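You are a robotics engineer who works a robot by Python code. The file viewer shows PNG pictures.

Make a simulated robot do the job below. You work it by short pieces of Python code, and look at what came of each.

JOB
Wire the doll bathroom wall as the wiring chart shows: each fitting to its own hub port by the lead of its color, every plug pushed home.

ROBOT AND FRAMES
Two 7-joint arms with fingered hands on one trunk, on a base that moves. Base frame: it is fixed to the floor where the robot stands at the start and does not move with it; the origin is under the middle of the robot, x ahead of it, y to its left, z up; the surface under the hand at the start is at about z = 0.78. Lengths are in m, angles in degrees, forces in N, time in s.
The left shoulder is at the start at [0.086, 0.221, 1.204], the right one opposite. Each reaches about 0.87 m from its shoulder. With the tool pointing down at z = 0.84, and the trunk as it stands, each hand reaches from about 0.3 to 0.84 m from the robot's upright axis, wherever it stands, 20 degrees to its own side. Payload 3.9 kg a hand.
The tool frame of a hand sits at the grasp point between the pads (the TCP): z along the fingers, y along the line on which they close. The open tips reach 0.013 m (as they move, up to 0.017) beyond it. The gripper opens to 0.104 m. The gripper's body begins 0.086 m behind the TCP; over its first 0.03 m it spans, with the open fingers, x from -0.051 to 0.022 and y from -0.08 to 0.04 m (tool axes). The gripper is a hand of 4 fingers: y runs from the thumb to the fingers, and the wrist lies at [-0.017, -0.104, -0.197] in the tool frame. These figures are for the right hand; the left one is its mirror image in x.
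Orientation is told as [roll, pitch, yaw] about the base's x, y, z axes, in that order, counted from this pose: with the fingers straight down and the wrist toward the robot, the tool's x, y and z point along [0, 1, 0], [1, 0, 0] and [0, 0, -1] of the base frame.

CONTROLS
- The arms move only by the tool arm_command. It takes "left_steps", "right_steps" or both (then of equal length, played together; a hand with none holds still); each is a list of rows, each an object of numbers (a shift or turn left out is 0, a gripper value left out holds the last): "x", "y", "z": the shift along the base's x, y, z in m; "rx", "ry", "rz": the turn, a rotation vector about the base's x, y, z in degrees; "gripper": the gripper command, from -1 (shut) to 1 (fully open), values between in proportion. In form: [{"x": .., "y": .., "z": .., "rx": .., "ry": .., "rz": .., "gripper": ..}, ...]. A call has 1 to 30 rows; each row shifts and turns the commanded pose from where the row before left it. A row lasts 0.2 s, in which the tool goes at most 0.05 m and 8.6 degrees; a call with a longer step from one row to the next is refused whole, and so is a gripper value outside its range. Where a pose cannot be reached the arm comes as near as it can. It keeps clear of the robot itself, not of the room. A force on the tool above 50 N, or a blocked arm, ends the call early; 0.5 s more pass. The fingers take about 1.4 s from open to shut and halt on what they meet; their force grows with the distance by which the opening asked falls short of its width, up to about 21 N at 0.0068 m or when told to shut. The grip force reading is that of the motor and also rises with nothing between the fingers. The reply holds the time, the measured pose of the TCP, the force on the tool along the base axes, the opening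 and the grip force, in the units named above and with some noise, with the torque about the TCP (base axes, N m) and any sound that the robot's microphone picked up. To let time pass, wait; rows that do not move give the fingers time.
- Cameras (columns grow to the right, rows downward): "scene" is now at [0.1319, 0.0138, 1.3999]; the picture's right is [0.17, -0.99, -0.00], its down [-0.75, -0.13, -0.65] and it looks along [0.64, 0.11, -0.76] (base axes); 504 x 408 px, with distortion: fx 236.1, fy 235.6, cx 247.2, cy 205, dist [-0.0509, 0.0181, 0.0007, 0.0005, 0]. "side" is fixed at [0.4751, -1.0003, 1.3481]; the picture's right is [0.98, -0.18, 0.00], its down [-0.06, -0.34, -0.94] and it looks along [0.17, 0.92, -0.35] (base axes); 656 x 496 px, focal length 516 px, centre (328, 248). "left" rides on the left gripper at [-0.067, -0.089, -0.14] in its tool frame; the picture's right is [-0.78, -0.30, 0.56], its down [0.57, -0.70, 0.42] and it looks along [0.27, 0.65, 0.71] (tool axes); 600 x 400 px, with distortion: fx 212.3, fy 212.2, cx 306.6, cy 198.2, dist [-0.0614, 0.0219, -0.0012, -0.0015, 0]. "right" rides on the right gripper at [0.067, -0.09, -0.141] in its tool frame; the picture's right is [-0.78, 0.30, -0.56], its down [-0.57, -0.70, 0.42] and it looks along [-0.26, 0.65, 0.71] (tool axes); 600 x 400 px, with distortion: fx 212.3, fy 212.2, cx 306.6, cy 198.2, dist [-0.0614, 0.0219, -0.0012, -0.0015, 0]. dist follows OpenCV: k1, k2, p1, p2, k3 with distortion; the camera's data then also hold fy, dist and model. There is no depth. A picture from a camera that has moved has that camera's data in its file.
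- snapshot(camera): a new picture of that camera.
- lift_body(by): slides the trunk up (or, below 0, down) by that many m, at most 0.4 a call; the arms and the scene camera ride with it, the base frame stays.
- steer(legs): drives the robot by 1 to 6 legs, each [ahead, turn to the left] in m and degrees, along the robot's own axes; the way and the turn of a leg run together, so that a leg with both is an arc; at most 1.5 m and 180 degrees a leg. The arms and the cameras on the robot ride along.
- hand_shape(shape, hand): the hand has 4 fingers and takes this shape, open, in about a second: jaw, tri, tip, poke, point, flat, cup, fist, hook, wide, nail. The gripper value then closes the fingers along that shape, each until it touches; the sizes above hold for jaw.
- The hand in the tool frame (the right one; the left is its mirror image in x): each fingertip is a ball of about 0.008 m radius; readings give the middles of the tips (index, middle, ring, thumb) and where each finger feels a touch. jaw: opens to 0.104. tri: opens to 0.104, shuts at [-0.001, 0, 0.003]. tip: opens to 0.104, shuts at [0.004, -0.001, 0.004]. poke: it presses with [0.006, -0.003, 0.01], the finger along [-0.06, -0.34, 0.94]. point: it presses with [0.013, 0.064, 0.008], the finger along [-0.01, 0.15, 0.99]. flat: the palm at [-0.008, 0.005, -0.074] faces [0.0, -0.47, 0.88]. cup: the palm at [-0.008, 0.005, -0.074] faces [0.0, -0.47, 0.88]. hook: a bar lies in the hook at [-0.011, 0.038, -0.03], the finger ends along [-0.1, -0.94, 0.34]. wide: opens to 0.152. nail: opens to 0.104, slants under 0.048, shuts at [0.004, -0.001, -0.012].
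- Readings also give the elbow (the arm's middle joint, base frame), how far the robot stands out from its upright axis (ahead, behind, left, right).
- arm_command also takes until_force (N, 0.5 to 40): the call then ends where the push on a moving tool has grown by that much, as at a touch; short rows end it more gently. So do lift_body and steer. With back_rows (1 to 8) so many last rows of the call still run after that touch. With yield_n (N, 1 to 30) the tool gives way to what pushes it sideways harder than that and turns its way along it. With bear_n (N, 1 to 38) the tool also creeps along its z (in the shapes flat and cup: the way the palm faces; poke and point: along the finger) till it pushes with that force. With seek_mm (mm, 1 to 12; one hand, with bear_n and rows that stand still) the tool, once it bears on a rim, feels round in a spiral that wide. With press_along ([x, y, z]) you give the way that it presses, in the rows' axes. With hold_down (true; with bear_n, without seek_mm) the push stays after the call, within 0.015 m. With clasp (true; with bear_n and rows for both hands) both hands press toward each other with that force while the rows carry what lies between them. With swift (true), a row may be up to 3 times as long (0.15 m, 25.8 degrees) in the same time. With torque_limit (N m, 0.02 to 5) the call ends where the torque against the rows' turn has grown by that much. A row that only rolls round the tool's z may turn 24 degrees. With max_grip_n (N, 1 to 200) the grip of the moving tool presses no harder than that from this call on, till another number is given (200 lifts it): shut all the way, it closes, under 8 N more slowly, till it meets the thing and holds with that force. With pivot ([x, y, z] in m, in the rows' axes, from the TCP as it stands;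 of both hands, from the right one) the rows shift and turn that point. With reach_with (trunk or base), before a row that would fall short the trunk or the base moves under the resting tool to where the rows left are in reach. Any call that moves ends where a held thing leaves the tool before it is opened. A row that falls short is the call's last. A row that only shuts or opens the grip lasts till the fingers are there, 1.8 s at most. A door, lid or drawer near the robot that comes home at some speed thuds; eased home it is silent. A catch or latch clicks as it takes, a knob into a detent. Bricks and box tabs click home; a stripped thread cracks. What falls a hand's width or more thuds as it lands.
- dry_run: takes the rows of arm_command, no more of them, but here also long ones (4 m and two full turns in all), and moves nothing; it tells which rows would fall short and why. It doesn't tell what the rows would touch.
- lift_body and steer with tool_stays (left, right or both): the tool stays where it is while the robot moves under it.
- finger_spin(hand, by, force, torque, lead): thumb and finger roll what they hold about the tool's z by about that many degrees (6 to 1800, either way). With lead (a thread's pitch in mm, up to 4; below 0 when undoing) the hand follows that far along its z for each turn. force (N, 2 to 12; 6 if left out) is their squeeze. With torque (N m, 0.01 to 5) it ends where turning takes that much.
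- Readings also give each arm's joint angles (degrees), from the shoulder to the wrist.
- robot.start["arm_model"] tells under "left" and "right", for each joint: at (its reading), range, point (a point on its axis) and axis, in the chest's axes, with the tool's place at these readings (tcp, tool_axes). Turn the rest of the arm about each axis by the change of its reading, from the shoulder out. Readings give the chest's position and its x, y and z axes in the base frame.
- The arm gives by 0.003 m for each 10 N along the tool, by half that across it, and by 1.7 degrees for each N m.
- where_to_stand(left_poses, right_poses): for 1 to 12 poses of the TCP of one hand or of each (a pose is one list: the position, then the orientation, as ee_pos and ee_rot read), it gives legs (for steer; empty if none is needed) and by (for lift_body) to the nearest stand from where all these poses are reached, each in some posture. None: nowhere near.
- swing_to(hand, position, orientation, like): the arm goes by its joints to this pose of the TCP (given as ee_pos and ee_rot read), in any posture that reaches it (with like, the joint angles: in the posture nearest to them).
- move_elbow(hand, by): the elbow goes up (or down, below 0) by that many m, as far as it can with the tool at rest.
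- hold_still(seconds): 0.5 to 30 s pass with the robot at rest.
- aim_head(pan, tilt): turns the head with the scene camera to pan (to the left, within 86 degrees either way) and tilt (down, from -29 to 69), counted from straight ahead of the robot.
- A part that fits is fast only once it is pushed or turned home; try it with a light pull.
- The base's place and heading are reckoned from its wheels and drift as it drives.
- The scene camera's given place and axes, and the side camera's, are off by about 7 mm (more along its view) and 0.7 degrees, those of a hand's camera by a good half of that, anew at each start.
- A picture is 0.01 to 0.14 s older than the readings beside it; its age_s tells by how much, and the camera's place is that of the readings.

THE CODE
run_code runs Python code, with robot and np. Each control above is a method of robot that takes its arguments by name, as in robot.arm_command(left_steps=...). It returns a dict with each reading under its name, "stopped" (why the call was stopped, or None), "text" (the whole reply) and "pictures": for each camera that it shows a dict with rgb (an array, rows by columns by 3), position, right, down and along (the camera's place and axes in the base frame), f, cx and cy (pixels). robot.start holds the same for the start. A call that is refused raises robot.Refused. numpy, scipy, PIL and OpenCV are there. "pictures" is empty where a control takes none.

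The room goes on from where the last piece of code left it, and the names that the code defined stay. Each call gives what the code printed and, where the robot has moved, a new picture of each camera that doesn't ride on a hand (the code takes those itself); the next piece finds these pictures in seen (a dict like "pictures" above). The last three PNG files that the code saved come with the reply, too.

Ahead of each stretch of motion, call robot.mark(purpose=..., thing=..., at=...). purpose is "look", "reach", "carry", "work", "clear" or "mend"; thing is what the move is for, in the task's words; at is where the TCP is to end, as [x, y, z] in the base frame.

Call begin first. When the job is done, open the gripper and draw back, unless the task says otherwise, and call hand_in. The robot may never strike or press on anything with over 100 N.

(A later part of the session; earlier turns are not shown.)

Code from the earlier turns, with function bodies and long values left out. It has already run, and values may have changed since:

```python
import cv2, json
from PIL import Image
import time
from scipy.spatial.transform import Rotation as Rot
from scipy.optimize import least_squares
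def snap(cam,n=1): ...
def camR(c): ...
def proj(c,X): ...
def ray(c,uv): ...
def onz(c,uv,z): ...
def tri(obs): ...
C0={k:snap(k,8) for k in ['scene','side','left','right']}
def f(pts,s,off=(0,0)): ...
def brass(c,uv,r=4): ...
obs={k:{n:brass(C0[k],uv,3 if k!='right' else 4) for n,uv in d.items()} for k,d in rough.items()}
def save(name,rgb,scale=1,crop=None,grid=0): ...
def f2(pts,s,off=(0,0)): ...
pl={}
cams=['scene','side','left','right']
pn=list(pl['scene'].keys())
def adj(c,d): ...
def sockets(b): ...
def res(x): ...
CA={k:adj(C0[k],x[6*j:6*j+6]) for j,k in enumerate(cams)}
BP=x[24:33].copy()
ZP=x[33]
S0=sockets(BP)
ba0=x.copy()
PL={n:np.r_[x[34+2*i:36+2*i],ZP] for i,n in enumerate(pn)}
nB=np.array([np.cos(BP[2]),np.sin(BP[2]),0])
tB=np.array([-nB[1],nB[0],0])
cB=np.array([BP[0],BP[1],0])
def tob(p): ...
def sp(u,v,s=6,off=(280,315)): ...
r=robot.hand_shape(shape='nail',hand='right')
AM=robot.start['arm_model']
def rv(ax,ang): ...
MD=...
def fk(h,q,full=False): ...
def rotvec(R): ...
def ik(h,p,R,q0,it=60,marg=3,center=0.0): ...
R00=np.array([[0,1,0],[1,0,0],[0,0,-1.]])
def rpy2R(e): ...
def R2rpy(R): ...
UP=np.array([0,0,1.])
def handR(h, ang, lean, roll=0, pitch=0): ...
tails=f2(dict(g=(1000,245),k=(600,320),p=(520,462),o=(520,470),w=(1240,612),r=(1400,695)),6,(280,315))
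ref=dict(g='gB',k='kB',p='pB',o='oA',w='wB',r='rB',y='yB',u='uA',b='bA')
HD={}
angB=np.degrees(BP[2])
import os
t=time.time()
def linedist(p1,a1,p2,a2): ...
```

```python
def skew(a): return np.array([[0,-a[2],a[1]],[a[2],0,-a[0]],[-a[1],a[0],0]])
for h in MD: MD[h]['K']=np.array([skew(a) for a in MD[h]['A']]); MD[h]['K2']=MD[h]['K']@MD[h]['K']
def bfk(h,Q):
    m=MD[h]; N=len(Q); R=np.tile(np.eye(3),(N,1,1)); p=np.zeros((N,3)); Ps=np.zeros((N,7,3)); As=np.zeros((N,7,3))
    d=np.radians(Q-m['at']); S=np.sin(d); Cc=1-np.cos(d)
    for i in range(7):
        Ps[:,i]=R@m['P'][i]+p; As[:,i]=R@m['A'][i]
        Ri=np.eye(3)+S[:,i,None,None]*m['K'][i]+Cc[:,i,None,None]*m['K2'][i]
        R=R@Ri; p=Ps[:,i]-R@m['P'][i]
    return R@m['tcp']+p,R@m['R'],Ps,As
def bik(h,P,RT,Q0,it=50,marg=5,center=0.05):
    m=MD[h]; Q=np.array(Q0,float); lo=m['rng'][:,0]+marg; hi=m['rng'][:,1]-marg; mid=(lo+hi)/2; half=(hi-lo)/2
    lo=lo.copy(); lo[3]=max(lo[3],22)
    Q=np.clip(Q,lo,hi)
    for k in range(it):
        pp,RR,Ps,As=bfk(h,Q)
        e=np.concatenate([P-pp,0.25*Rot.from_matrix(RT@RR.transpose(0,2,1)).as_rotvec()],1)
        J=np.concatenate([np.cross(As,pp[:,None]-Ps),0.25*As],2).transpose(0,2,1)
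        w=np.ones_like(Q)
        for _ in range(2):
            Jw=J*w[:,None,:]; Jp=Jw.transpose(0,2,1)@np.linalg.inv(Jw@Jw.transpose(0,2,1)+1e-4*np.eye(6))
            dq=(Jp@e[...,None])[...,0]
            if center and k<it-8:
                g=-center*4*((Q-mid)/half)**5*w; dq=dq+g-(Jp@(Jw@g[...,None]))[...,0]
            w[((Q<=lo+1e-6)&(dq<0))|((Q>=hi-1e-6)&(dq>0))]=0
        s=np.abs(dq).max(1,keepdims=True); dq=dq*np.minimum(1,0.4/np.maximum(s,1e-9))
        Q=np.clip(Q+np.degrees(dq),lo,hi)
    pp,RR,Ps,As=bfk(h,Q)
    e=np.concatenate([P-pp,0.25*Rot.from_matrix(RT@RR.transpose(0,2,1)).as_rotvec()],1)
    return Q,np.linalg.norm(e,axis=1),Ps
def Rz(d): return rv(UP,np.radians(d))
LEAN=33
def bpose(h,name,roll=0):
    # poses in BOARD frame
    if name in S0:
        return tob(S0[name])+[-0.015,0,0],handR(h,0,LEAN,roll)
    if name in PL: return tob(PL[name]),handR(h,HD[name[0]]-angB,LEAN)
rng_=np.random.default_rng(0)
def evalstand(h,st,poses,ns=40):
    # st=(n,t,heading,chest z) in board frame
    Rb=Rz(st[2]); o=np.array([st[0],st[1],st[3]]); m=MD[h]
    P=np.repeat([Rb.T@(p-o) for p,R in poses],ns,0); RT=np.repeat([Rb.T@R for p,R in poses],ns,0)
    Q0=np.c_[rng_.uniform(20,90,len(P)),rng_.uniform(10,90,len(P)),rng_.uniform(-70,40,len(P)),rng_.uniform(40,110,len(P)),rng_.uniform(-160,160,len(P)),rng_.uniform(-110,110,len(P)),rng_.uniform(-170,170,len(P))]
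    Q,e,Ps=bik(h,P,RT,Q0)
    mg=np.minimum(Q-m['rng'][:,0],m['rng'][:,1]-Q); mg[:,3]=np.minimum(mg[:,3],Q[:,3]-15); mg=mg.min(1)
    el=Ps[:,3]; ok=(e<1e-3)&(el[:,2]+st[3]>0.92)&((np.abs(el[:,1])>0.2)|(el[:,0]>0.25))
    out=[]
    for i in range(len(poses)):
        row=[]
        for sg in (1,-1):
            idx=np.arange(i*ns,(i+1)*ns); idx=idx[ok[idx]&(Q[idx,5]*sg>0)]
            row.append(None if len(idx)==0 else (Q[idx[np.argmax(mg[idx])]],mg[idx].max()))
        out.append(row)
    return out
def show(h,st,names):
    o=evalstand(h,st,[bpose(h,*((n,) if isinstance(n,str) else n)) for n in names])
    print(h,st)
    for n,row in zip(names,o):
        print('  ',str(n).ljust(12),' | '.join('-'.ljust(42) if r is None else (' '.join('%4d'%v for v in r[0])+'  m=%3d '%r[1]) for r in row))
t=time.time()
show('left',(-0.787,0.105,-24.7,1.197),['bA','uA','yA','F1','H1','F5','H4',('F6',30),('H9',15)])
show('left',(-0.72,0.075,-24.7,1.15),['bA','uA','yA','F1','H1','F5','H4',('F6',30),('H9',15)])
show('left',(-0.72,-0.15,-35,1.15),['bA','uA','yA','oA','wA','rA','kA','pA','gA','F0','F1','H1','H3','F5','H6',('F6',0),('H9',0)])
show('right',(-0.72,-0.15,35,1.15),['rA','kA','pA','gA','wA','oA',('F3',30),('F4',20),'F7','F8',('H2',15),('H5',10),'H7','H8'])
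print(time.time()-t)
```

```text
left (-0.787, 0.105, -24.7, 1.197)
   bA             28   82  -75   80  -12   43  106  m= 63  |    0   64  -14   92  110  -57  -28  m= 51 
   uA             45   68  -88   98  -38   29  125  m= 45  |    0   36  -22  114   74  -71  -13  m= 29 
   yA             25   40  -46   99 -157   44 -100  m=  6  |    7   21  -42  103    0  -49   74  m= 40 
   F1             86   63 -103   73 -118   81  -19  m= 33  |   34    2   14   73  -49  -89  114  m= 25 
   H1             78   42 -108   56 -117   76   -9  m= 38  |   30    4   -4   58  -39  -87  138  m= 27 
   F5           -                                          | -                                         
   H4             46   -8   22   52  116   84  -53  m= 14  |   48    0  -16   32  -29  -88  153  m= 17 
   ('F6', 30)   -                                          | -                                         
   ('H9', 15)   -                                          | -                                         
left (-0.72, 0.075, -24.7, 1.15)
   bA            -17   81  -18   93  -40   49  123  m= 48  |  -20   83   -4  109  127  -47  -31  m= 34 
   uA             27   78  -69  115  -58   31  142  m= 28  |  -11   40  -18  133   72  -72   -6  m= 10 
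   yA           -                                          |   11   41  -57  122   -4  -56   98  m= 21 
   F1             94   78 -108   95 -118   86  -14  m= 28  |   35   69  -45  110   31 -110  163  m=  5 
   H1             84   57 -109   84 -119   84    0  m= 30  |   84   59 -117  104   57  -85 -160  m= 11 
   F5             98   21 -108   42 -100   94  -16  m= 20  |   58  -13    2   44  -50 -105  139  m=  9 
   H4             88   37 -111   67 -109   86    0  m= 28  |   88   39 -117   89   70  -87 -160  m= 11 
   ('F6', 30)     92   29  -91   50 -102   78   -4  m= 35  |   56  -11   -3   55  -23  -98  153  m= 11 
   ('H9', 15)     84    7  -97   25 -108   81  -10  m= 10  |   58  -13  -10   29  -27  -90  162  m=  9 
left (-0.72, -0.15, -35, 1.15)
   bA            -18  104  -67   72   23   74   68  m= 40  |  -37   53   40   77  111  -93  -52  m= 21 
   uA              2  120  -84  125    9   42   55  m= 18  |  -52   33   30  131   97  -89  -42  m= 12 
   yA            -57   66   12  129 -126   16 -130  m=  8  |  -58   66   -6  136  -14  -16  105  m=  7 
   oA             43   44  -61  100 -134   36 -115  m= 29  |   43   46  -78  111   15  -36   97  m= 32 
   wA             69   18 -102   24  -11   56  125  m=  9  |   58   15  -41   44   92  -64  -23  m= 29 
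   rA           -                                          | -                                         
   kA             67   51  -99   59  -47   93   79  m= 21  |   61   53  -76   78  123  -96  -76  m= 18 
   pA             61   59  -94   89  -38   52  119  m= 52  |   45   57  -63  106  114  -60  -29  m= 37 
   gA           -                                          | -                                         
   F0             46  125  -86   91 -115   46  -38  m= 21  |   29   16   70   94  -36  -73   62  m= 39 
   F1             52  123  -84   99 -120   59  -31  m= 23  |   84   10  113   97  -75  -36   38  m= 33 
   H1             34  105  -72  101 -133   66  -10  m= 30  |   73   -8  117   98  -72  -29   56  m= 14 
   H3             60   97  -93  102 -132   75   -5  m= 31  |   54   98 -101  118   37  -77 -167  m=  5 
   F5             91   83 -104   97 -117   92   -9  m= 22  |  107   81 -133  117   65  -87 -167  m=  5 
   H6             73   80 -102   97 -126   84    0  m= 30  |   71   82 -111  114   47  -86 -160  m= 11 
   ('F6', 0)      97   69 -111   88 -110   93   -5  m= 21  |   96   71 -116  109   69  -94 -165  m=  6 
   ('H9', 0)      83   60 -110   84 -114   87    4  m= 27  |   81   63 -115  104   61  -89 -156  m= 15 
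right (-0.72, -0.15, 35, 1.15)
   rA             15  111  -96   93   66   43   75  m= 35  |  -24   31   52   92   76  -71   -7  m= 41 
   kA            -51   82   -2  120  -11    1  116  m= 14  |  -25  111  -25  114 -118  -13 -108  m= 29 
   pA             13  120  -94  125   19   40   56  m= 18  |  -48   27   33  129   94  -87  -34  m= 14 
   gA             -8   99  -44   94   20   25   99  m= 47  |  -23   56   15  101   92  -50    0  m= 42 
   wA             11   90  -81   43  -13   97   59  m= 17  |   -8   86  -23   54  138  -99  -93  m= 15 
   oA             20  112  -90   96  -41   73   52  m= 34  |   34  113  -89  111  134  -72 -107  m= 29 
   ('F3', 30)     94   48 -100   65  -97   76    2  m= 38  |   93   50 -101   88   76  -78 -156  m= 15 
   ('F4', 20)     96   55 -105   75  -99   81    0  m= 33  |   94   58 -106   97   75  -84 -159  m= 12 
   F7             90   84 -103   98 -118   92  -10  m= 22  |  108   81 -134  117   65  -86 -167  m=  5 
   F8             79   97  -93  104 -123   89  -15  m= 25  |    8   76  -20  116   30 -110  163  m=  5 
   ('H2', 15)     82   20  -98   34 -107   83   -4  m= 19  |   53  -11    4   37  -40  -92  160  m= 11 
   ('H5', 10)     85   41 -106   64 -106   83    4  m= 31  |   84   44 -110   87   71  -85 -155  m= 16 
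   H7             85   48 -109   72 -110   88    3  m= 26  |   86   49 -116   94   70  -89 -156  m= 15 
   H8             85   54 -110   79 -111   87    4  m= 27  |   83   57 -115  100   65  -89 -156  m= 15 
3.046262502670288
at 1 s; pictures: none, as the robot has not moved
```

```python
Rr=rpy2R(r['right_ee_rot']); pr=np.array(r['right_ee_pos'])
def s5(u,v): return (u/5+170-.5,v/5-.5)
for tp in r['right_fingertips']:
    uv=proj(CA['side'],pr+Rr@np.array(tp))[0]; print(tp,((uv[0]+.5-170)*5).round(),((uv[1]+.5)*5).round())
def onx(uv,xx):
    o=Rr.T@(CA['side']['position']-pr); d=Rr.T@ray(CA['side'],uv); return o+d*(xx-o[0])/d[0]
for nm,uv,xx in [('ringPIP',(712,650),-0.037),('ringDIP',(614,660),-0.033),('ringtip',(570,612),-0.0293),('midDIP',(648,695),-0.011),('idxtip',(778,743),0.0123),('idxDIP',(770,695),0.012),('idxPIP',(748,615),0.012),('thumbtip',(385,762),0),('thumbIP',(413,692),0),('thumbMCP',(448,572),-0.003),('ringMCP',(705,470),-0.037)]:
    p=onx(s5(*uv),xx); print(nm,p.round(4),[round((p[0]-.004)*np.sin(np.radians(t))-(p[2]-.004)*np.cos(np.radians(t)),4) for t in (30,35,40)])
```

```text
[0.0123, 0.0579, 0.0027] 768.0 741.0
[-0.0111, -0.0034, -0.0413] 570.0 608.0
[-0.0293, -0.007, -0.0509] 562.0 580.0
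[-0.0007, -0.06, 0.0012] 377.0 758.0
ringPIP [-0.037   0.0334 -0.0317] [np.float64(0.0105), np.float64(0.0058), np.float64(0.001)]
ringDIP [-0.033   0.0063 -0.0293] [np.float64(0.0103), np.float64(0.006), np.float64(0.0017)]
ringtip [-0.0293 -0.0052 -0.0423] [np.float64(0.0234), np.float64(0.0188), np.float64(0.0141)]
midDIP [-0.011   0.0185 -0.0159] [np.float64(0.0098), np.float64(0.0077), np.float64(0.0056)]
idxtip [0.0123 0.0609 0.0033] [np.float64(0.0047), np.float64(0.0053), np.float64(0.0058)]
idxDIP [ 0.012   0.0585 -0.0112] [np.float64(0.0172), np.float64(0.017), np.float64(0.0168)]
idxPIP [ 0.012   0.0521 -0.035 ] [np.float64(0.0378), np.float64(0.0365), np.float64(0.035)]
thumbtip [ 0.     -0.0577  0.0025] [np.float64(-0.0007), np.float64(-0.001), np.float64(-0.0014)]
thumbIP [ 0.     -0.0485 -0.0174] [np.float64(0.0165), np.float64(0.0152), np.float64(0.0138)]
thumbMCP [-0.003  -0.0369 -0.0512] [np.float64(0.0443), np.float64(0.0412), np.float64(0.0378)]
ringMCP [-0.037   0.0322 -0.0801] [np.float64(0.0523), np.float64(0.0454), np.float64(0.0381)]
at 1 s; pictures: none, as the robot has not moved
```

```python
LEAN=34
ST=r
def upd(rr):
    global ST
    ST=rr; return rr
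def pose(h): return np.array(ST[h+'_ee_pos']),rpy2R(ST[h+'_ee_rot'])
def chest():
    return np.array(ST['chest position']),np.array(ST['chest axes']).T
def CT(h): return np.array([0.004 if h=='right' else -0.004,-0.001,0.004])
def rows_from(p0,R0_,poses,grips=None):
    rows=[]; p,R=p0,R0_
    for i,(p1,R1) in enumerate(poses):
        d=p1-p; w=np.degrees(rotvec(R1@R.T))
        row=dict(x=float(d[0]),y=float(d[1]),z=float(d[2]),rx=float(w[0]),ry=float(w[1]),rz=float(w[2]))
        if grips is not None and grips[i] is not None: row['gripper']=float(grips[i])
        rows.append(row); p,R=p1,R1
    return rows
def solve(h,p,R,q0,**k):
    o,Rc=chest(); Q,e,Ps=bik(h,(Rc.T@(p-o))[None],(Rc.T@R)[None],np.array([q0],float),**k); return Q[0],e[0]
h='left'
Rg=handR(h,HD['b'],LEAN); pg=PL['bA']+[0,0,0.12]-Rg@CT(h)
q1,e=solve(h,pg,Rg,[28,82,-75,80,-12,43,106]); print(q1.round(),e)
q0=np.array(ST['left_joint angles'])
o,Rc=chest()
for s in np.linspace(0,1,9):
    p,R,Ps,As=fk(h,q0+(q1-q0)*s,True); print(round(s,2),tob(Rc@p+o).round(3),tob(Rc@Ps[5]+o).round(3),tob(Rc@Ps[3]+o).round(3))
p0,R0_=pose(h)
d=robot.dry_run(left_steps=rows_from(p0,R0_,[(pg,Rg)])); print(d)
```

```text
[ 35.  98. -74.  92. -14.  49. 118.] 3.821005543724868e-16
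0.0 [-0.184  0.053  1.171] [-0.271  0.111  1.368] [-0.353  0.313  1.092]
0.12 [-0.123  0.028  1.167] [-0.251  0.103  1.334] [-0.356  0.345  1.102]
0.25 [-0.072  0.014  1.163] [-0.229  0.106  1.293] [-0.363  0.375  1.114]
0.38 [-0.04   0.008  1.151] [-0.208  0.12   1.248] [-0.372  0.404  1.127]
0.5 [-0.031  0.01   1.124] [-0.189  0.147  1.202] [-0.384  0.431  1.144]
0.62 [-0.045  0.025  1.077] [-0.174  0.189  1.157] [-0.398  0.455  1.162]
0.75 [-0.083  0.063  1.014] [-0.167  0.243  1.116] [-0.415  0.477  1.182]
0.88 [-0.142  0.131  0.95 ] [-0.169  0.308  1.082] [-0.435  0.495  1.205]
1.0 [-0.22   0.226  0.906] [-0.181  0.383  1.059] [-0.456  0.509  1.229]
{'stopped': None, 'text': 'every row is in reach\nleft fingertips at the last pose, as now bent (base frame): [[0.51, 0.311, 0.91], [0.52, 0.326, 0.896], [0.531, 0.345, 0.886], [0.412, 0.379, 0.905]]', 'every row is in reach': '', 'left fingertips at the last pose, as now bent (base frame)': [[0.51, 0.311, 0.91], [0.52, 0.326, 0.896], [0.531, 0.345, 0.886], [0.412, 0.379, 0.905]], 'pictures': {}}
at 1 s; pictures: scene, side
```

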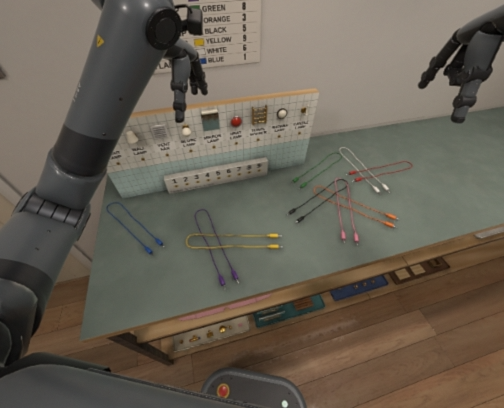

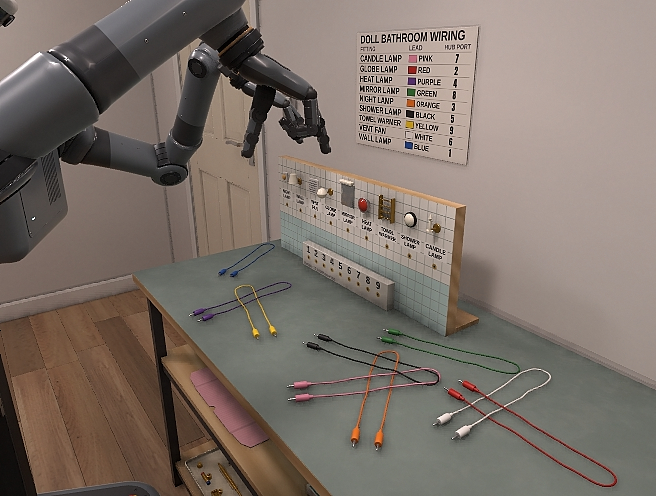

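```python
def frb(n,t,z): return cB+nB*n+tB*t+UP*z
def gp(h,c,ang,lean=None,roll=0):
    R=handR(h,ang,LEAN if lean is None else lean,roll); return (np.array(c)-R@CT(h),R)
def dry(h,poses):
    p0,R0_=pose(h); d=robot.dry_run(**{h+'_steps':rows_from(p0,R0_,poses)}); return d['text']
hb=HD['b']; print(hb,angB)
mid=(hb+angB)/2
seq=[gp(h,PL['bA']+[0,0,0.12],hb),gp(h,PL['bA'],hb),gp(h,PL['bA']+[0,0,0.06],hb),gp(h,frb(-0.2,0.19,0.86),mid),gp(h,S0['H1']-nB*0.06,angB),gp(h,S0['H1']-nB*0.014,angB),
     gp(h,S0['H1']-nB*0.06+UP*0.04,angB),gp(h,frb(-0.2,0.19,0.88),mid),gp(h,PL['bB']+[0,0,0.06],hb),gp(h,PL['bB'],hb),gp(h,PL['bB']+[0,0,0.06],hb),gp(h,frb(-0.2,0.22,0.9),mid),gp(h,S0['F1']-nB*0.06,angB),gp(h,S0['F1']-nB*0.014,angB)]
print(dry(h,seq))
```

```text
-119.511477477718 24.665236575740387
every row is in reach
left fingertips at the last pose, as now bent (base frame): [[0.632, 0.495, 0.932], [0.614, 0.488, 0.919], [0.594, 0.479, 0.909], [0.671, 0.382, 0.927]]
at 1 s; pictures: scene, side
```

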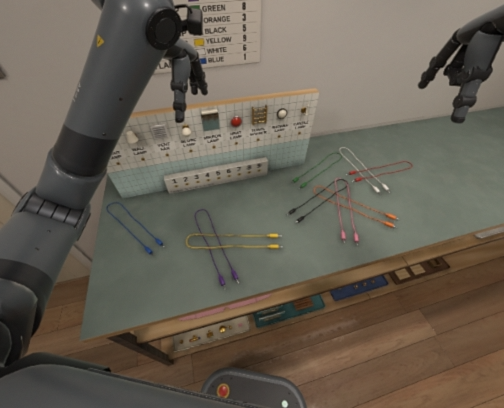

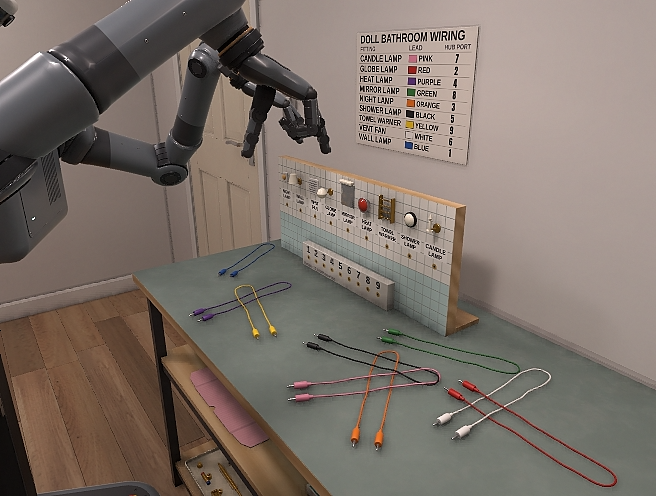

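```python
from scipy.interpolate import PchipInterpolator
def atool(h): 
    th=np.radians(LEAN); return np.array([(1 if h=='right' else -1)*np.cos(th),0,np.sin(th)])
def decomp(h,R):
    a=R@atool(h); ang=np.degrees(np.arctan2(a[1],a[0]))
    hd=ST['robot x, y, heading'][2]
    c=hd+(-70 if h=='left' else 70); ang=(ang-c+180)%360-180+c
    return ang,rotvec(Rz(-ang)@R@handR(h,0,LEAN).T)
def comp(h,ang,w): return Rz(ang)@Rot.from_rotvec(w).as_matrix()@handR(h,0,LEAN)
def path(h,way,v=0.04,w=8.0,nmin=3,start=None):
    # smooth path through way=[(p,R),...]; pinch point and heading are splined
    pts=[start or pose(h)]+list(way)
    X=np.array([np.r_[p+R@CT(h),decomp(h,R)[0],np.degrees(decomp(h,R)[1])] for p,R in pts])
    d=np.maximum(np.maximum(np.linalg.norm(np.diff(X[:,:3],axis=0),axis=1)/v,np.linalg.norm(np.diff(X[:,3:],axis=0),axis=1)/w),1e-3)
    u=np.r_[0,np.cumsum(d)]; sp_=PchipInterpolator(u,X)
    uu=np.linspace(0,u[-1],400); Y=sp_(uu)
    ds=np.maximum(np.linalg.norm(np.diff(Y[:,:3],axis=0),axis=1)/v,np.linalg.norm(np.diff(Y[:,3:],axis=0),axis=1)/w)+1e-9
    s=np.r_[0,np.cumsum(ds)]; n=max(nmin,int(np.ceil(s[-1]+1.4)))
    while True:
        wt=np.ones(n); 
        if n>=3: wt[0]=0.55; wt[-1]=0.35
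        if n>=5: wt[-2]=0.75
        ss=np.cumsum(wt)/wt.sum()*s[-1]; Z=sp_(np.interp(ss,s,uu))
        out=[]
        for z in Z:
            R=comp(h,z[3],np.radians(z[4:])); out.append((z[:3]-R@CT(h),R))
        rows=rows_from(*pts[0],out)
        if all(np.linalg.norm([q['x'],q['y'],q['z']])<0.0495 and np.linalg.norm([q['rx'],q['ry'],q['rz']])<8.55 for q in rows): return out
        n+=1
HS=[('idx',(0.005,0.016,0.004),.008),('thb',(0.003,-0.018,0.003),.008),('iPIP',(0.01,0.035,-0.03),.011),('rPIP',(-0.037,0.033,-0.032),.01),('rDIP',(-0.033,0.006,-0.029),.009),('mDIP',(-0.011,0.018,-0.016),.009),
    ('iMCP',(0.012,0.032,-0.08),.013),('iprox',(0.011,0.034,-0.055),.011),('rMCP',(-0.037,0.032,-0.08),.014),('tMCP',(0,-0.03,-0.05),.014),('tbase',(-0.003,-0.03,-0.1),.025),('palm',(0.008,0.0,-0.09),.015),('flange',(-0.017,-0.06,-0.14),.045),('wrist',(-0.017,-0.104,-0.197),.06),('cam',(0.067,-0.09,-0.141),.03)]
ZT=0.778
BOX=[('table',(-0.45,-1.7,0.74),(0.17,0.42,ZT)),('board',(0,-0.35,0.7),(0.02,0.35,1.065)),('hub',(-0.024,-0.186,0.7),(0,0.186,0.845)),('fit',(-0.042,-0.33,0.995),(0,0.33,1.045)),('wall',(0.165,-2,0),(0.3,2,2))]
def clear(h,poses,skip=()):
    best={}
    for p,R in poses:
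        for nm,c,rad in HS:
            if nm in skip: continue
            q=tob(p+R@(np.array(c)*[1 if h=='right' else -1,1,1]))
            for bn,lo,hi in BOX:
                d=np.linalg.norm(np.maximum(0,np.maximum(np.array(lo)-q,q-np.array(hi))))-rad
                if d<best.get(bn,(9,))[0]: best[bn]=(round(d,3),nm)
    return {k:(float(v[0]),v[1]) for k,v in best.items() if v[0]<0.04}
def brief(h,rr=None):
    rr=rr or ST
    p,R=np.array(rr[h+'_ee_pos']),rpy2R(rr[h+'_ee_rot']); F=np.array(rr[h+'_ft_force'])
    print('t',rr['t'],'stop',rr['stopped'],'| pinch(b)',tob(p+R@CT(h)).round(4),'F(b)',np.array([F@nB,F@tB,F[2]]).round(1),'open',rr[h+'_opening'],'grip',rr[h+'_grip_force'],'q',np.round(rr[h+'_joint angles']).astype(int).tolist())
    known=('t','trunk travel left (down, up)','robot x, y, heading','stands out','chest position','chest axes','head pan, tilt')
    for ln in rr['text'].split('\n'):
        k=ln.split(':')[0]
        if k in known or (k.startswith(('left_','right_')) and k.split('_',1)[1] in ('ee_pos','ee_rot','ft_force','wrist_torque','opening','grip_force','shape','fingertips','joint angles','elbow')): continue
        print('    >',ln)
def G(op): return float(np.clip(op/0.104*2-1,-1,1))
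def run(h,poses,grips=None,**kw):
    p0,R0_=pose(h); rows=rows_from(p0,R0_,poses,grips)
    for i in range(0,len(rows),30):
        rr=upd(robot.arm_command(**{h+'_steps':rows[i:i+30]},**kw))
        if rr['stopped']: break
    brief(h); return rr
def mark(purpose,thing,p): robot.mark(purpose=purpose,thing=thing,at=[float(v) for v in p])
VIEWS=[]
def look(h,n=4,tag=''):
    c=snap(h,n); c['tool']=pose(h); c['tag']=tag; c['hand']=h; c['tips']=np.array(ST[h+'_fingertips']); c['base']=list(ST['robot x, y, heading']); VIEWS.append(c); return c
h='left'
tg=gp(h,PL['bA']+[0,0,0.07],HD['b'])
ps=path(h,[tg]); print(len(ps),clear(h,ps)); print(dry(h,ps)[:60])
mark('reach','blue lead, first plug',tg[0])
upd(robot.hand_shape(shape='tip',hand='left'))
run(h,ps,[G(0.026)]+[None]*(len(ps)-1))
print(ST['left_fingertips'],pose(h)[0]-tg[0],np.degrees(rotvec(pose(h)[1]@tg[1].T)))
c=look(h,tag='bA pre'); save('a.png',c['rgb'],2.5,grid=50)
save('b.png',snap('side',3)['rgb'],5,(130,130,330,320))
```

```text
11 {}
every row is in reach
left fingertips at the last pose, as n
t 4.5 stop None | pinch(b) [-0.224  0.224  0.854] F(b) [ 0.  -0.7  0. ] open 0.0243 grip 0.1 q [-1, 40, 14, 99, 86, -87, -18]
    > left joints allow a turn about the tool's z of: [80.0, -210.0]
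[[-0.0092, 0.0202, 0.0045], [0.0107, -0.0029, -0.0466], [0.0304, -0.0073, -0.0536], [0.0013, -0.0207, 0.0031]] [ 0.0011186   0.0010781  -0.00056093] [-0.04925107 -0.08703064  0.01147747]
at 4 s; pictures: scene, side, a.png, b.png
```

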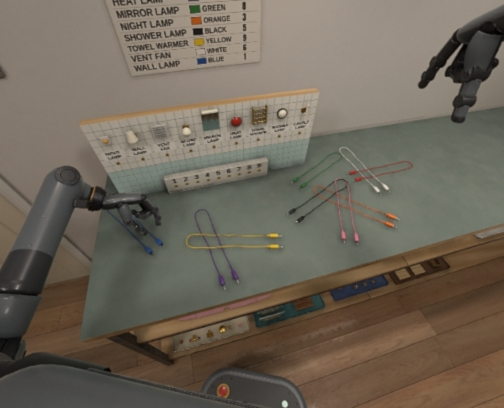

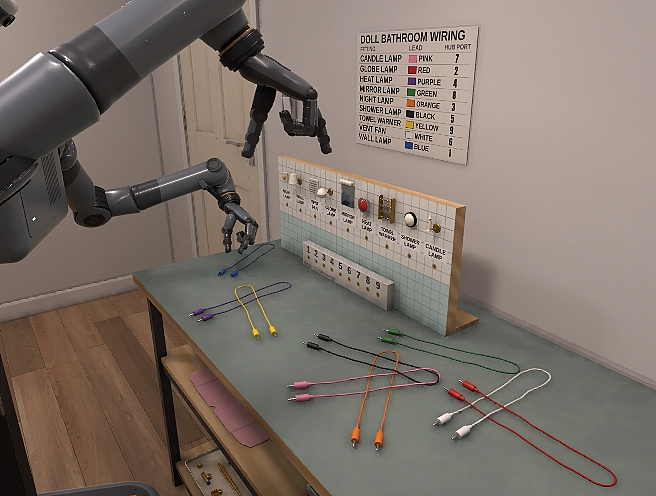

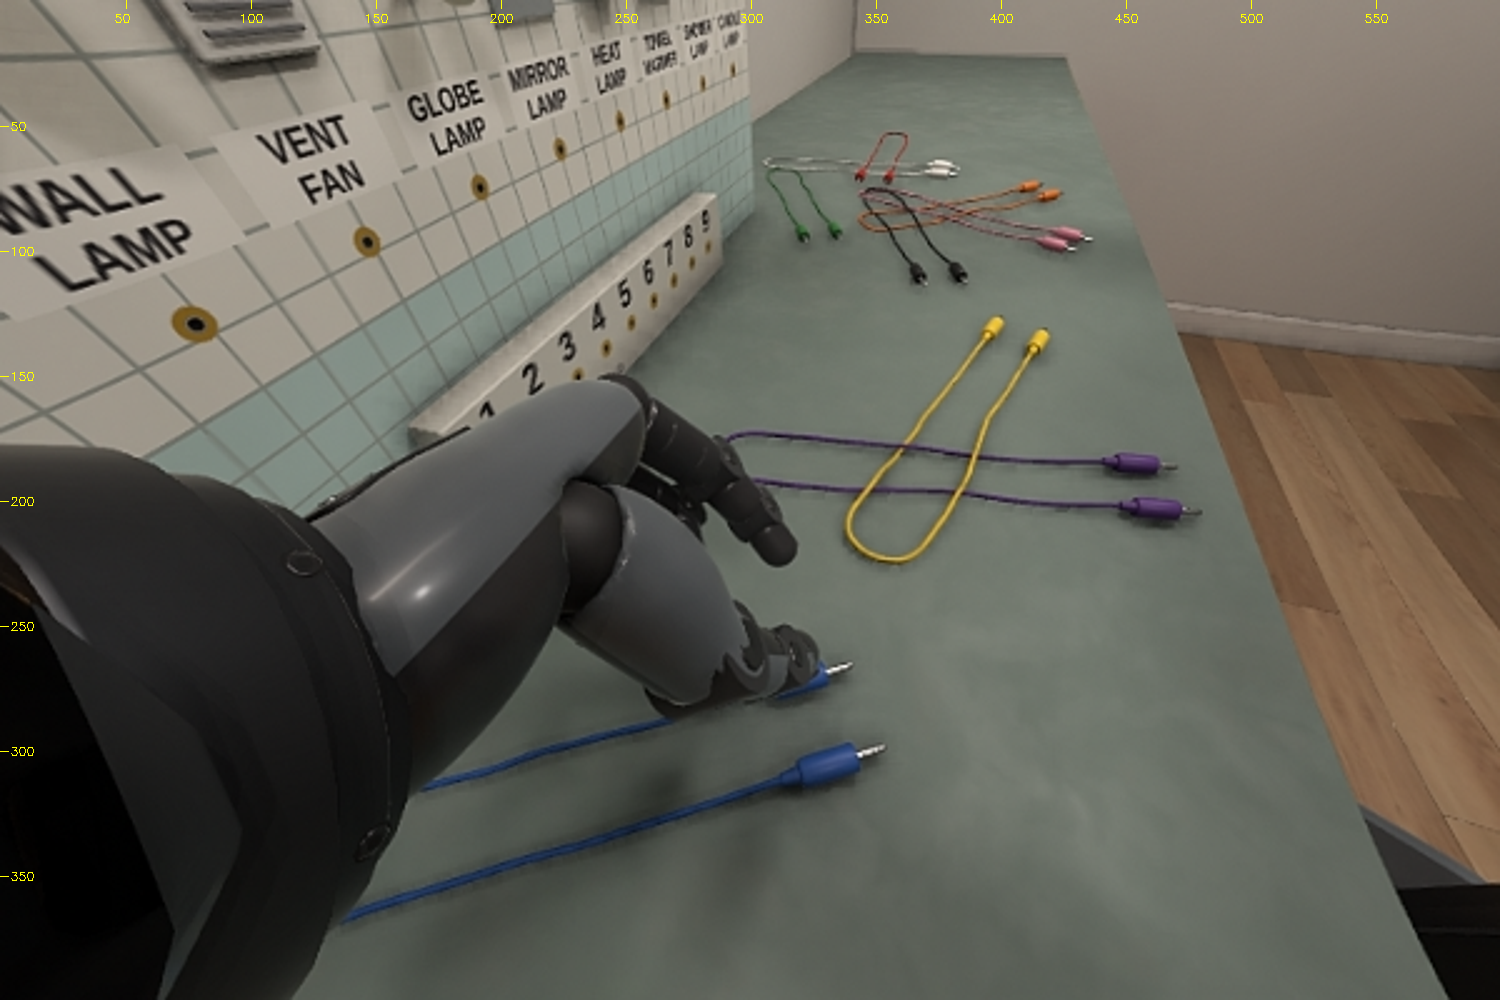

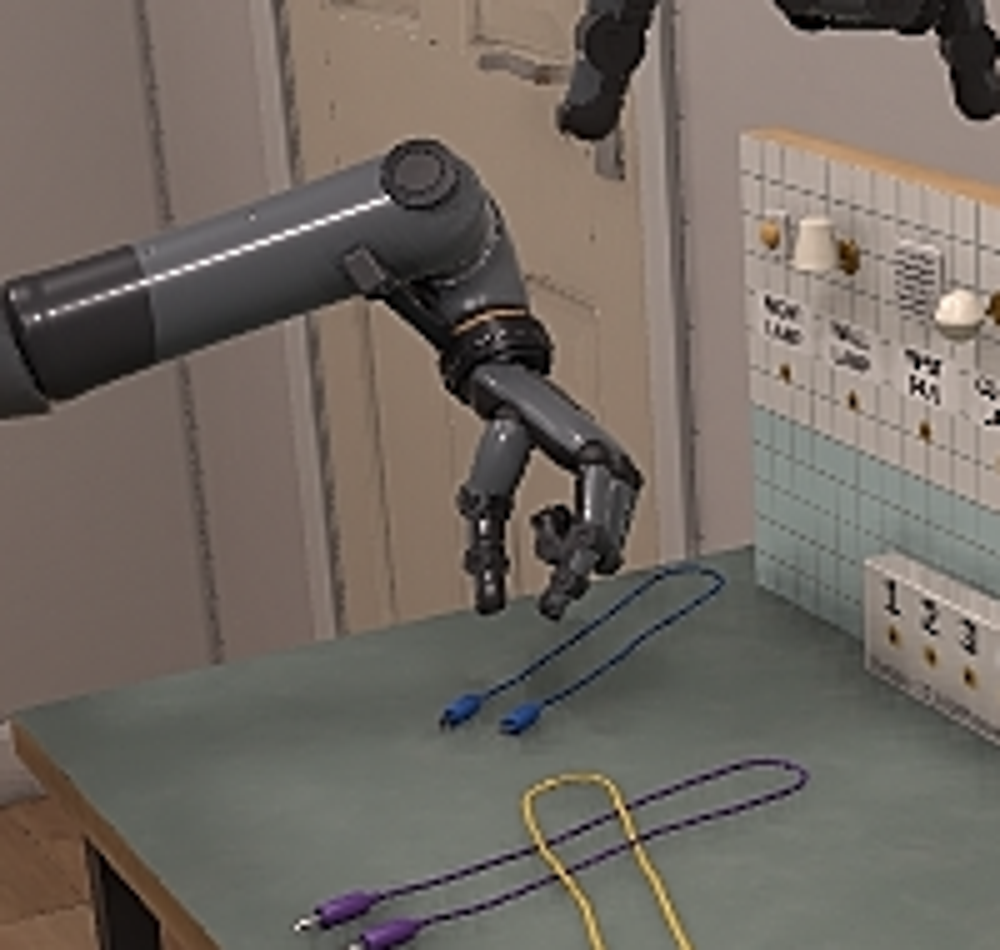

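```python
sd_=snap('side',10); sc_=snap('scene',10)
def overlay(c,cam,name,scale,crop,pts):
    a=save(None,c['rgb']*1.4,scale,crop,10)
    for nm,X in pts:
        u,v=proj(cam,X)[0]; q=(int((u-crop[0]+.5)*scale),int((v-crop[1]+.5)*scale))
        cv2.circle(a,q,3,(255,0,0),-1); cv2.putText(a,nm,(q[0]+4,q[1]),0,0.45,(0,255,255),1)
    Image.fromarray(a).save(name)
p,R=pose('left')
pts=[(n,p+R@np.array(t)) for n,t in zip(['i','m','r','t'],ST['left_fingertips'])]+[(nm,p+R@(np.array(cc)*[-1,1,1])) for nm,cc,_ in HS[2:]]
overlay(sd_,CA['side'],'a.png',11,(190,150,280,265),pts)
overlay(sc_,CA['scene'],'b.png',11,(60,160,175,255),pts)
```

```text
at 4 s; pictures: a.png, b.png
```

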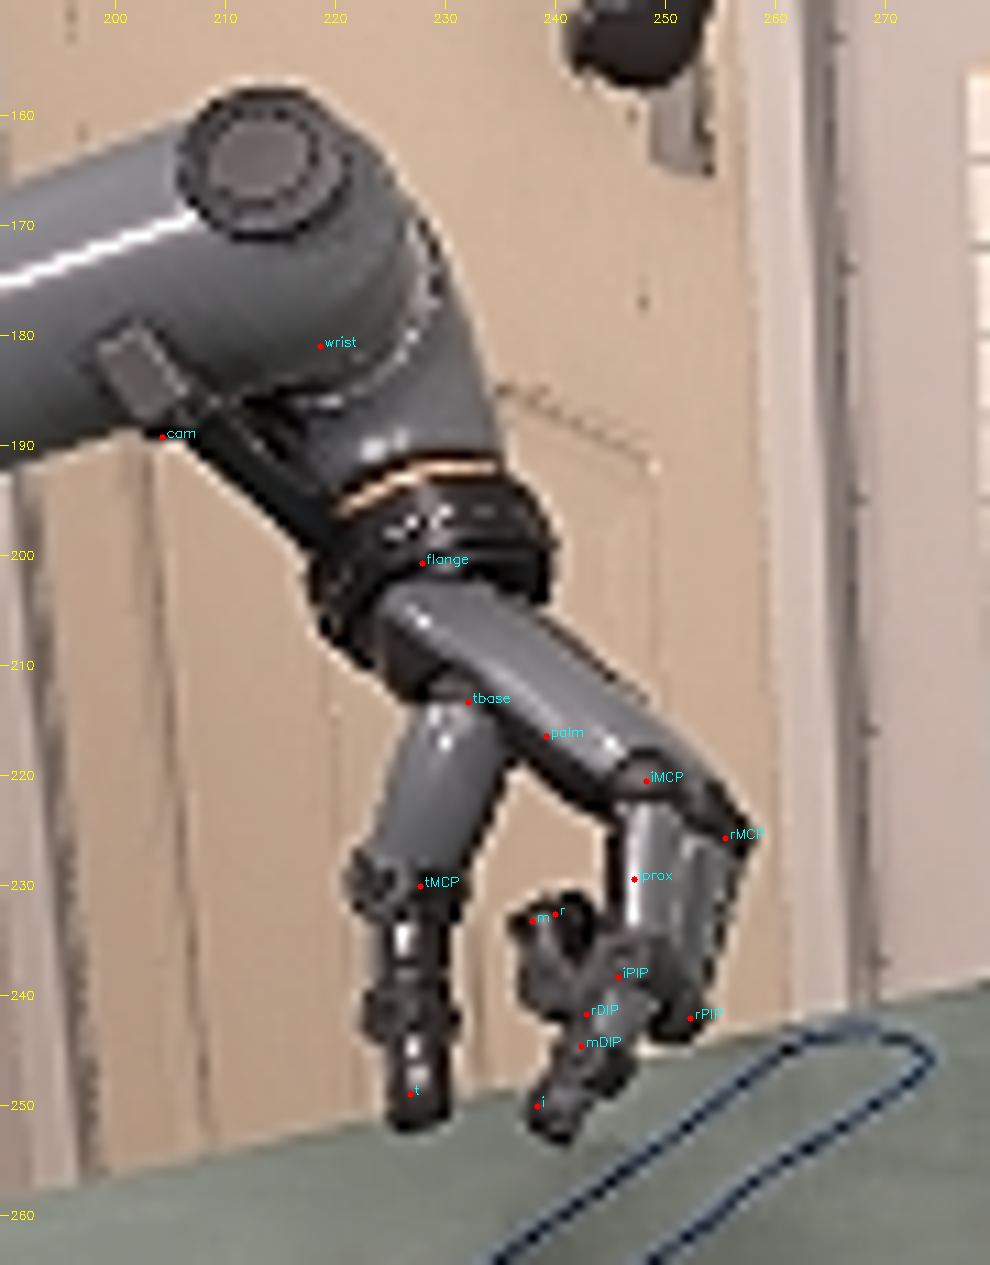

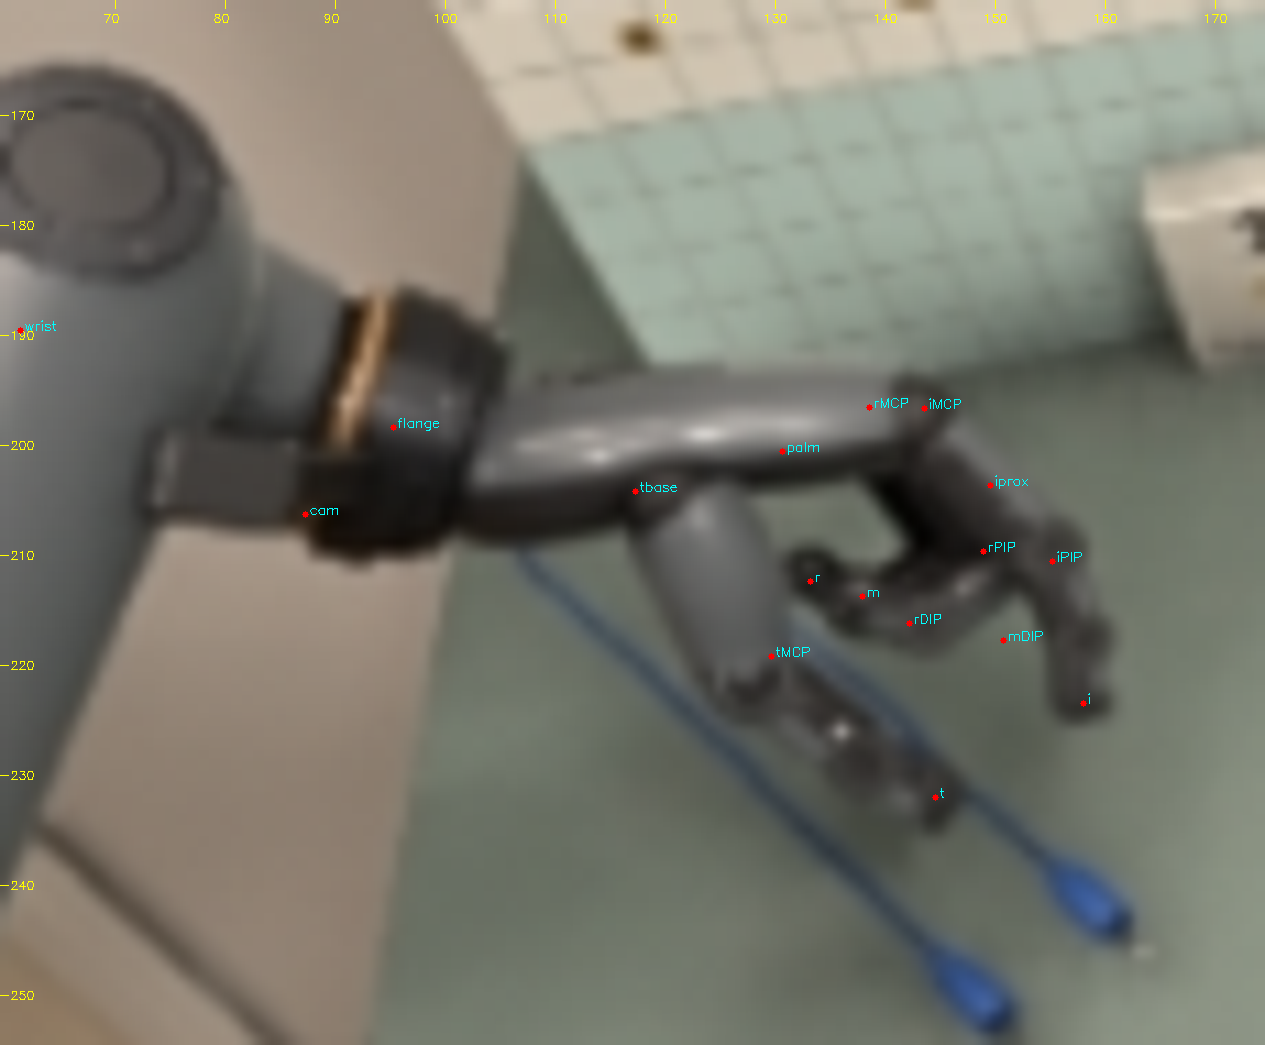

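```python
from scipy.ndimage import map_coordinates, gaussian_filter, label
def rectify(c,org,e1,e2,r1,r2,res,order=3,chan=None):
    a=np.arange(-r1,r1+res/2,res); b=np.arange(-r2,r2+res/2,res); A,B=np.meshgrid(a,b)
    X=org+A.reshape(-1,1)*e1+B.reshape(-1,1)*e2; uv=proj(c,X).astype(np.float32)
    im=cv2.remap(np.asarray(c['rgb'],np.float32),uv[:,0].reshape(A.shape),uv[:,1].reshape(A.shape),cv2.INTER_CUBIC,borderValue=(0,0,0))
    return im,A,B
def findsock(c,X,tdir,rad=0.011):
    # centre of the brass ring near X; returns pixel and quality
    q=(X-c['position'])@camR(c)
    if q[2]<0.04 or np.hypot(q[0],q[1])/q[2]>1.6: return None
    X=X.copy(); H,W=c['rgb'].shape[:2]
    for it in range(3):
        u,v=proj(c,X)[0]
        if not(5<u<W-5 and 5<v<H-5): return None
        im,A,B=rectify(c,X,tdir,UP,rad,rad,0.0003)
        Bc=im[...,2]; Y=im[...,0]-im[...,2]; rr=np.hypot(A,B)
        ring=rr>0.009; bg=np.median(Bc[ring]); 
        lo=np.percentile(Bc[rr<0.008],10)
        if bg-lo<25 or bg<70: return None
        m=Bc<(bg+lo)/2; lb,n=label(m)
        if n==0: return None
        sc=[(np.clip(Y-np.median(Y[ring]),0,None)*(lb==i+1)).sum() for i in range(n)]
        m=lb==int(np.argmax(sc))+1
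        if max(sc)/m.sum()<12: return None
        a,b=A[m].mean(),B[m].mean(); X=X+a*tdir+b*UP
    rad_e=np.sqrt(m.sum()/np.pi)*0.0003; rmax=np.hypot(A[m]-a,B[m]-b).max()
    return proj(c,X)[0],rad_e,rmax
def adjc(c,d):
    R0_=camR(c); c2=dict(c); R=R0_@Rot.from_rotvec(d[3:6]).as_matrix()
    c2['position']=np.array(c['position'])+R0_@d[:3]; c2['right'],c2['down'],c2['along']=R[:,0],R[:,1],R[:,2]; return c2
MOUNT={}
for j,k in enumerate(cams):
    R0_=camR(C0[k]); MOUNT[k]=np.r_[R0_.T@ba0[6*j:6*j+3],R0_.T@ba0[6*j+3:6*j+6]]; C0[k]['hand']=k
def cal(c): return adjc(c,MOUNT[c['hand']])
c=VIEWS[-1]
for n,X in S0.items():
    o=findsock(cal(c),X,tB)
    if o: print(n,o[0].round(2),(o[0]-proj(cal(c),X)[0]).round(2),round(o[1]*1e3,2),round(o[2]*1e3,2))
im,A,B=rectify(cal(c),(PL['bA']+PL['bB'])/2,np.array([0,-1,0.]),np.array([-1,0,0.]),0.07,0.07,0.0002)
save('a.png',im*1.3,1)
im,A,B=rectify(cal(c),S0['F1'],-tB,-UP,0.015,0.015,0.00005); save('b.png',im,1)
```

```text
F1 [ 77.83 129.41] [ 8.36 -0.76] 6.28 6.73
F2 [146.55  96.52] [ 5.79 -0.19] 6.34 6.71
H3 [230.77 149.42] [ 3.24 -1.52] 4.68 5.65
F3 [191.58  74.66] [4.46 0.09] 6.22 6.66
H4 [242.22 138.87] [ 3.05 -0.4 ] 5.42 5.87
F4 [223.63  59.42] [3.61 0.29] 5.91 6.43
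H5 [252.2  128.73] [ 2.76 -0.3 ] 5.39 5.59
F5 [247.64  48.25] [3.12 0.39] 5.76 6.5
H6 [261.17 119.87] [ 2.59 -0.11] 5.53 5.77
H7 [269.2  111.83] [ 2.47 -0.1 ] 5.78 6.14
at 4 s; pictures: a.png, b.png
```

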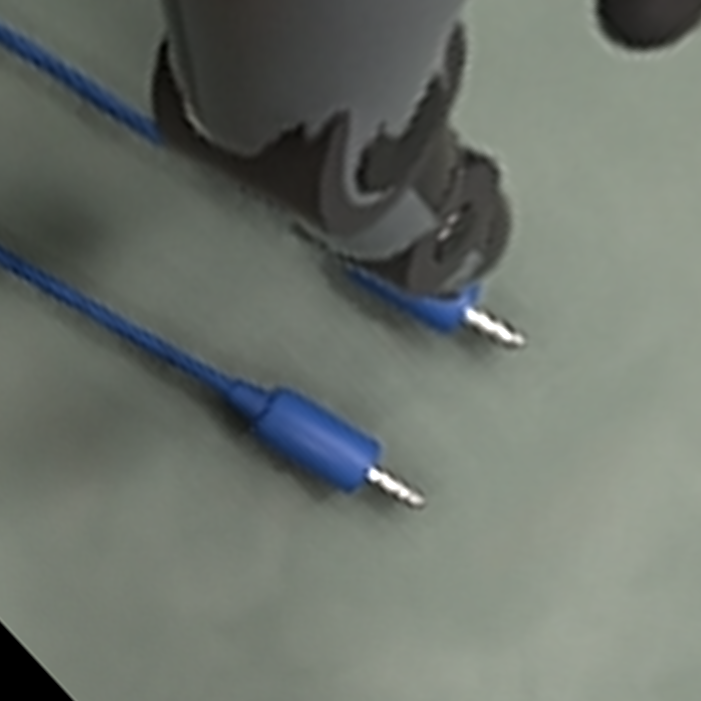

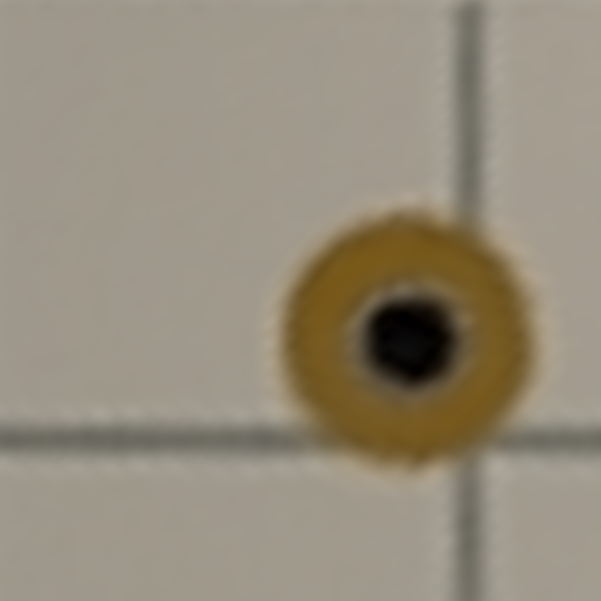

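```python
STAND=0
for k in cams: C0[k]['stand']=0; C0[k]['obs']={n:(np.array(uv),0.25) for n,uv in obs[k].items()}; C0[k]['obs'].update({n:(np.array(uv),0.45) for n,uv in pl[k].items()})
VIEWS[-1]['stand']=0
GEO=BP[3:].copy(); BPOSE={0:BP[:3].copy()}
PLB={n:tob(PL[n])[:2] for n in pn}; ZPB=ZP
def bpts(geo):
    zF,pF,dH,tH,zH,pH=geo; S={}
    for i in range(9): S[f'F{i}']=np.array([0,(4-i)*pF,zF]); S[f'H{i+1}']=np.array([-dH,tH+(4-i)*pH,zH])
    return S
def b2w(bp,X): return Rz(np.degrees(bp[2]))@X+[bp[0],bp[1],0]
def detect(c,verbose=False,maxd=12):
    cc=cal(c); o={}
    for n,X in S0.items():
        s=findsock(cc,X,tB)
        if s and s[2]<0.0073 and s[2]-s[1]<0.00075 and s[1]>0.005 and np.linalg.norm(s[0]-proj(cc,X)[0])<maxd: o[n]=(s[0],0.15)
        if verbose and s: print(n,(s[0]-proj(cc,X)[0]).round(2),round(s[1]*1e3,2),round(s[2]*1e3,2),n in o)
    c.setdefault('obs',{}); c['obs']={k:v for k,v in c['obs'].items() if k not in S0}; c['obs'].update(o); return o
def setworld():
    global nB,tB,cB,angB,S0
    bp=BPOSE[STAND]; nB=np.array([np.cos(bp[2]),np.sin(bp[2]),0]); tB=np.array([-nB[1],nB[0],0]); cB=np.array([bp[0],bp[1],0]); angB=np.degrees(bp[2])
    S0={n:b2w(bp,X) for n,X in bpts(GEO).items()}
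    for n in pn: PL[n]=b2w(bp,np.r_[PLB[n],ZPB])
def BA(verbose=True):
    global GEO,ZPB,ZP
    views=[C0[k] for k in cams]+[v for v in VIEWS if v.get('obs')]
    sts=sorted(BPOSE); nv=len(views)
    x0=np.r_[np.concatenate([MOUNT[k] for k in cams]),GEO,ZPB,np.concatenate([PLB[n] for n in pn]),np.concatenate([BPOSE[s] for s in sts])]
    o=31+2*len(pn)
    def rs(x,detail=False):
        S=bpts(x[24:30]); r=[]; det=[]
        for i,n in enumerate(pn): S[n]=np.r_[x[31+2*i:33+2*i],x[30]]
        for j,k in enumerate(cams):
            d=x[6*j:6*j+6]; s=1 if j<2 else 0.6; r.append(d[:3]/(0.0045*s)); r.append(d[3:]/np.radians(0.42*s))
        for v in views:
            j=cams.index(v['hand']); c=adjc(v,x[6*j:6*j+6]); bp=x[o+3*sts.index(v['stand']):][:3]
            ns=list(v['obs']); X=np.array([S[n] for n in ns])@Rz(np.degrees(bp[2])).T+[bp[0],bp[1],0]
            e=proj(c,X)-np.array([v['obs'][n][0] for n in ns]); sg=np.array([v['obs'][n][1] for n in ns])
            sg=np.hypot(sg,0.00012*c['f']/((X-c['position'])@c['along']))
            r.append((e/sg[:,None]).ravel()); det.append((v.get('tag',v['hand']),len(ns),np.sqrt((e**2).mean()).round(2),e.mean(0).round(2).tolist()))
        return det if detail else np.concatenate(r)
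    sol=least_squares(rs,x0,x_scale=0.001,loss='soft_l1',f_scale=2); x=sol.x
    sd=np.sqrt(np.diag(np.linalg.pinv(sol.jac.T@sol.jac)))
    for j,k in enumerate(cams): MOUNT[k]=x[6*j:6*j+6].copy()
    GEO=x[24:30].copy(); ZPB=ZP=x[30]
    for i,n in enumerate(pn): PLB[n]=x[31+2*i:33+2*i].copy()
    for i,s in enumerate(sts): BPOSE[s]=x[o+3*i:o+3*i+3].copy()
    setworld()
    if verbose:
        for j,k in enumerate(cams): print(k,(MOUNT[k][:3]*1e3).round(2),np.degrees(MOUNT[k][3:]).round(2),'sd',(sd[6*j:6*j+3]*1e3).round(2))
        print('geo',(GEO*1e3).round(2),'zp',round(ZPB*1e3,2),'sd',(sd[24:31]*1e3).round(2)); print('board',BPOSE[STAND][:2].round(4),round(angB,3),(sd[-3:]*1e3).round(2))
        for d in rs(x,True)[-8:]: print(d)
def plugcent(c,X,col,rad=0.02):
    pass
v=VIEWS[-1]
v['obs']={n:(np.array(uv),0.5) for n,uv in f2(dict(bB=(829,764),uB=(1157,509),uA=(1137,464),yA=(994,327),yB=(1039,341),kA=(918,273),kB=(958,271),pA=(1055,244),pB=(1069,234),gA=(803,233),gB=(836,231),oA=(1049,196),oB=(1031,186)),2.5).items()}
detect(v); BA(False); detect(v,True); BA()
```

```text
F1 [-0.06 -0.04] 6.24 6.62 True
F2 [0.04 0.04] 6.3 6.72 True
H3 [-0.   -1.03] 4.64 5.63 False
F3 [ 0.02 -0.01] 6.18 6.65 True
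H4 [ 0.05 -0.03] 5.35 5.78 True
F4 [-0.02  0.01] 5.86 6.4 True
H5 [-0.04 -0.03] 5.33 5.56 True
F5 [ 0.07 -0.01] 5.7 6.49 False
H6 [0.01 0.05] 5.49 5.76 True
F6 [0.07 0.04] 5.7 6.33 True
H7 [ 0.04 -0.03] 5.72 6.05 True
F7 [0.04 0.07] 5.68 6.4 True
H8 [ 0.05 -0.03] 5.54 6.14 True
F8 [0.15 0.04] 5.79 6.85 False
H9 [0.01 0.05] 5.56 6.44 False
scene [1.05 3.61 0.54] [-0.03 -0.23  0.39] sd [1.97 2.71 0.92]
side [  0.35  -3.62 -10.64] [-0.05 -0.06  0.29] sd [2.85 2.   1.78]
left [ -2.65   2.   -13.61] [ 0.7  -0.01 -0.04] sd [1.13 1.96 0.53]
right [ 2.74  2.37 -2.85] [ 0.2   0.11 -0.43] sd [1.62 1.94 1.09]
geo [ 9.3116e+02  7.6310e+01  2.3820e+01 -2.3000e-01  8.1270e+02  3.8200e+01] zp 787.71 sd [1.6  0.09 0.24 0.18 1.63 0.07 1.54]
board [0.7549 0.2341] 24.739 [1.5  0.95 2.1 ]
('scene', 36, np.float64(0.18), [-0.0, 0.03])
('side', 36, np.float64(0.17), [-0.01, -0.01])
('left', 27, np.float64(0.22), [0.02, 0.07])
('right', 26, np.float64(0.24), [0.05, 0.03])
('bA pre', 24, np.float64(0.24), [-0.02, -0.06])
at 4 s; pictures: none, as the robot has not moved
```

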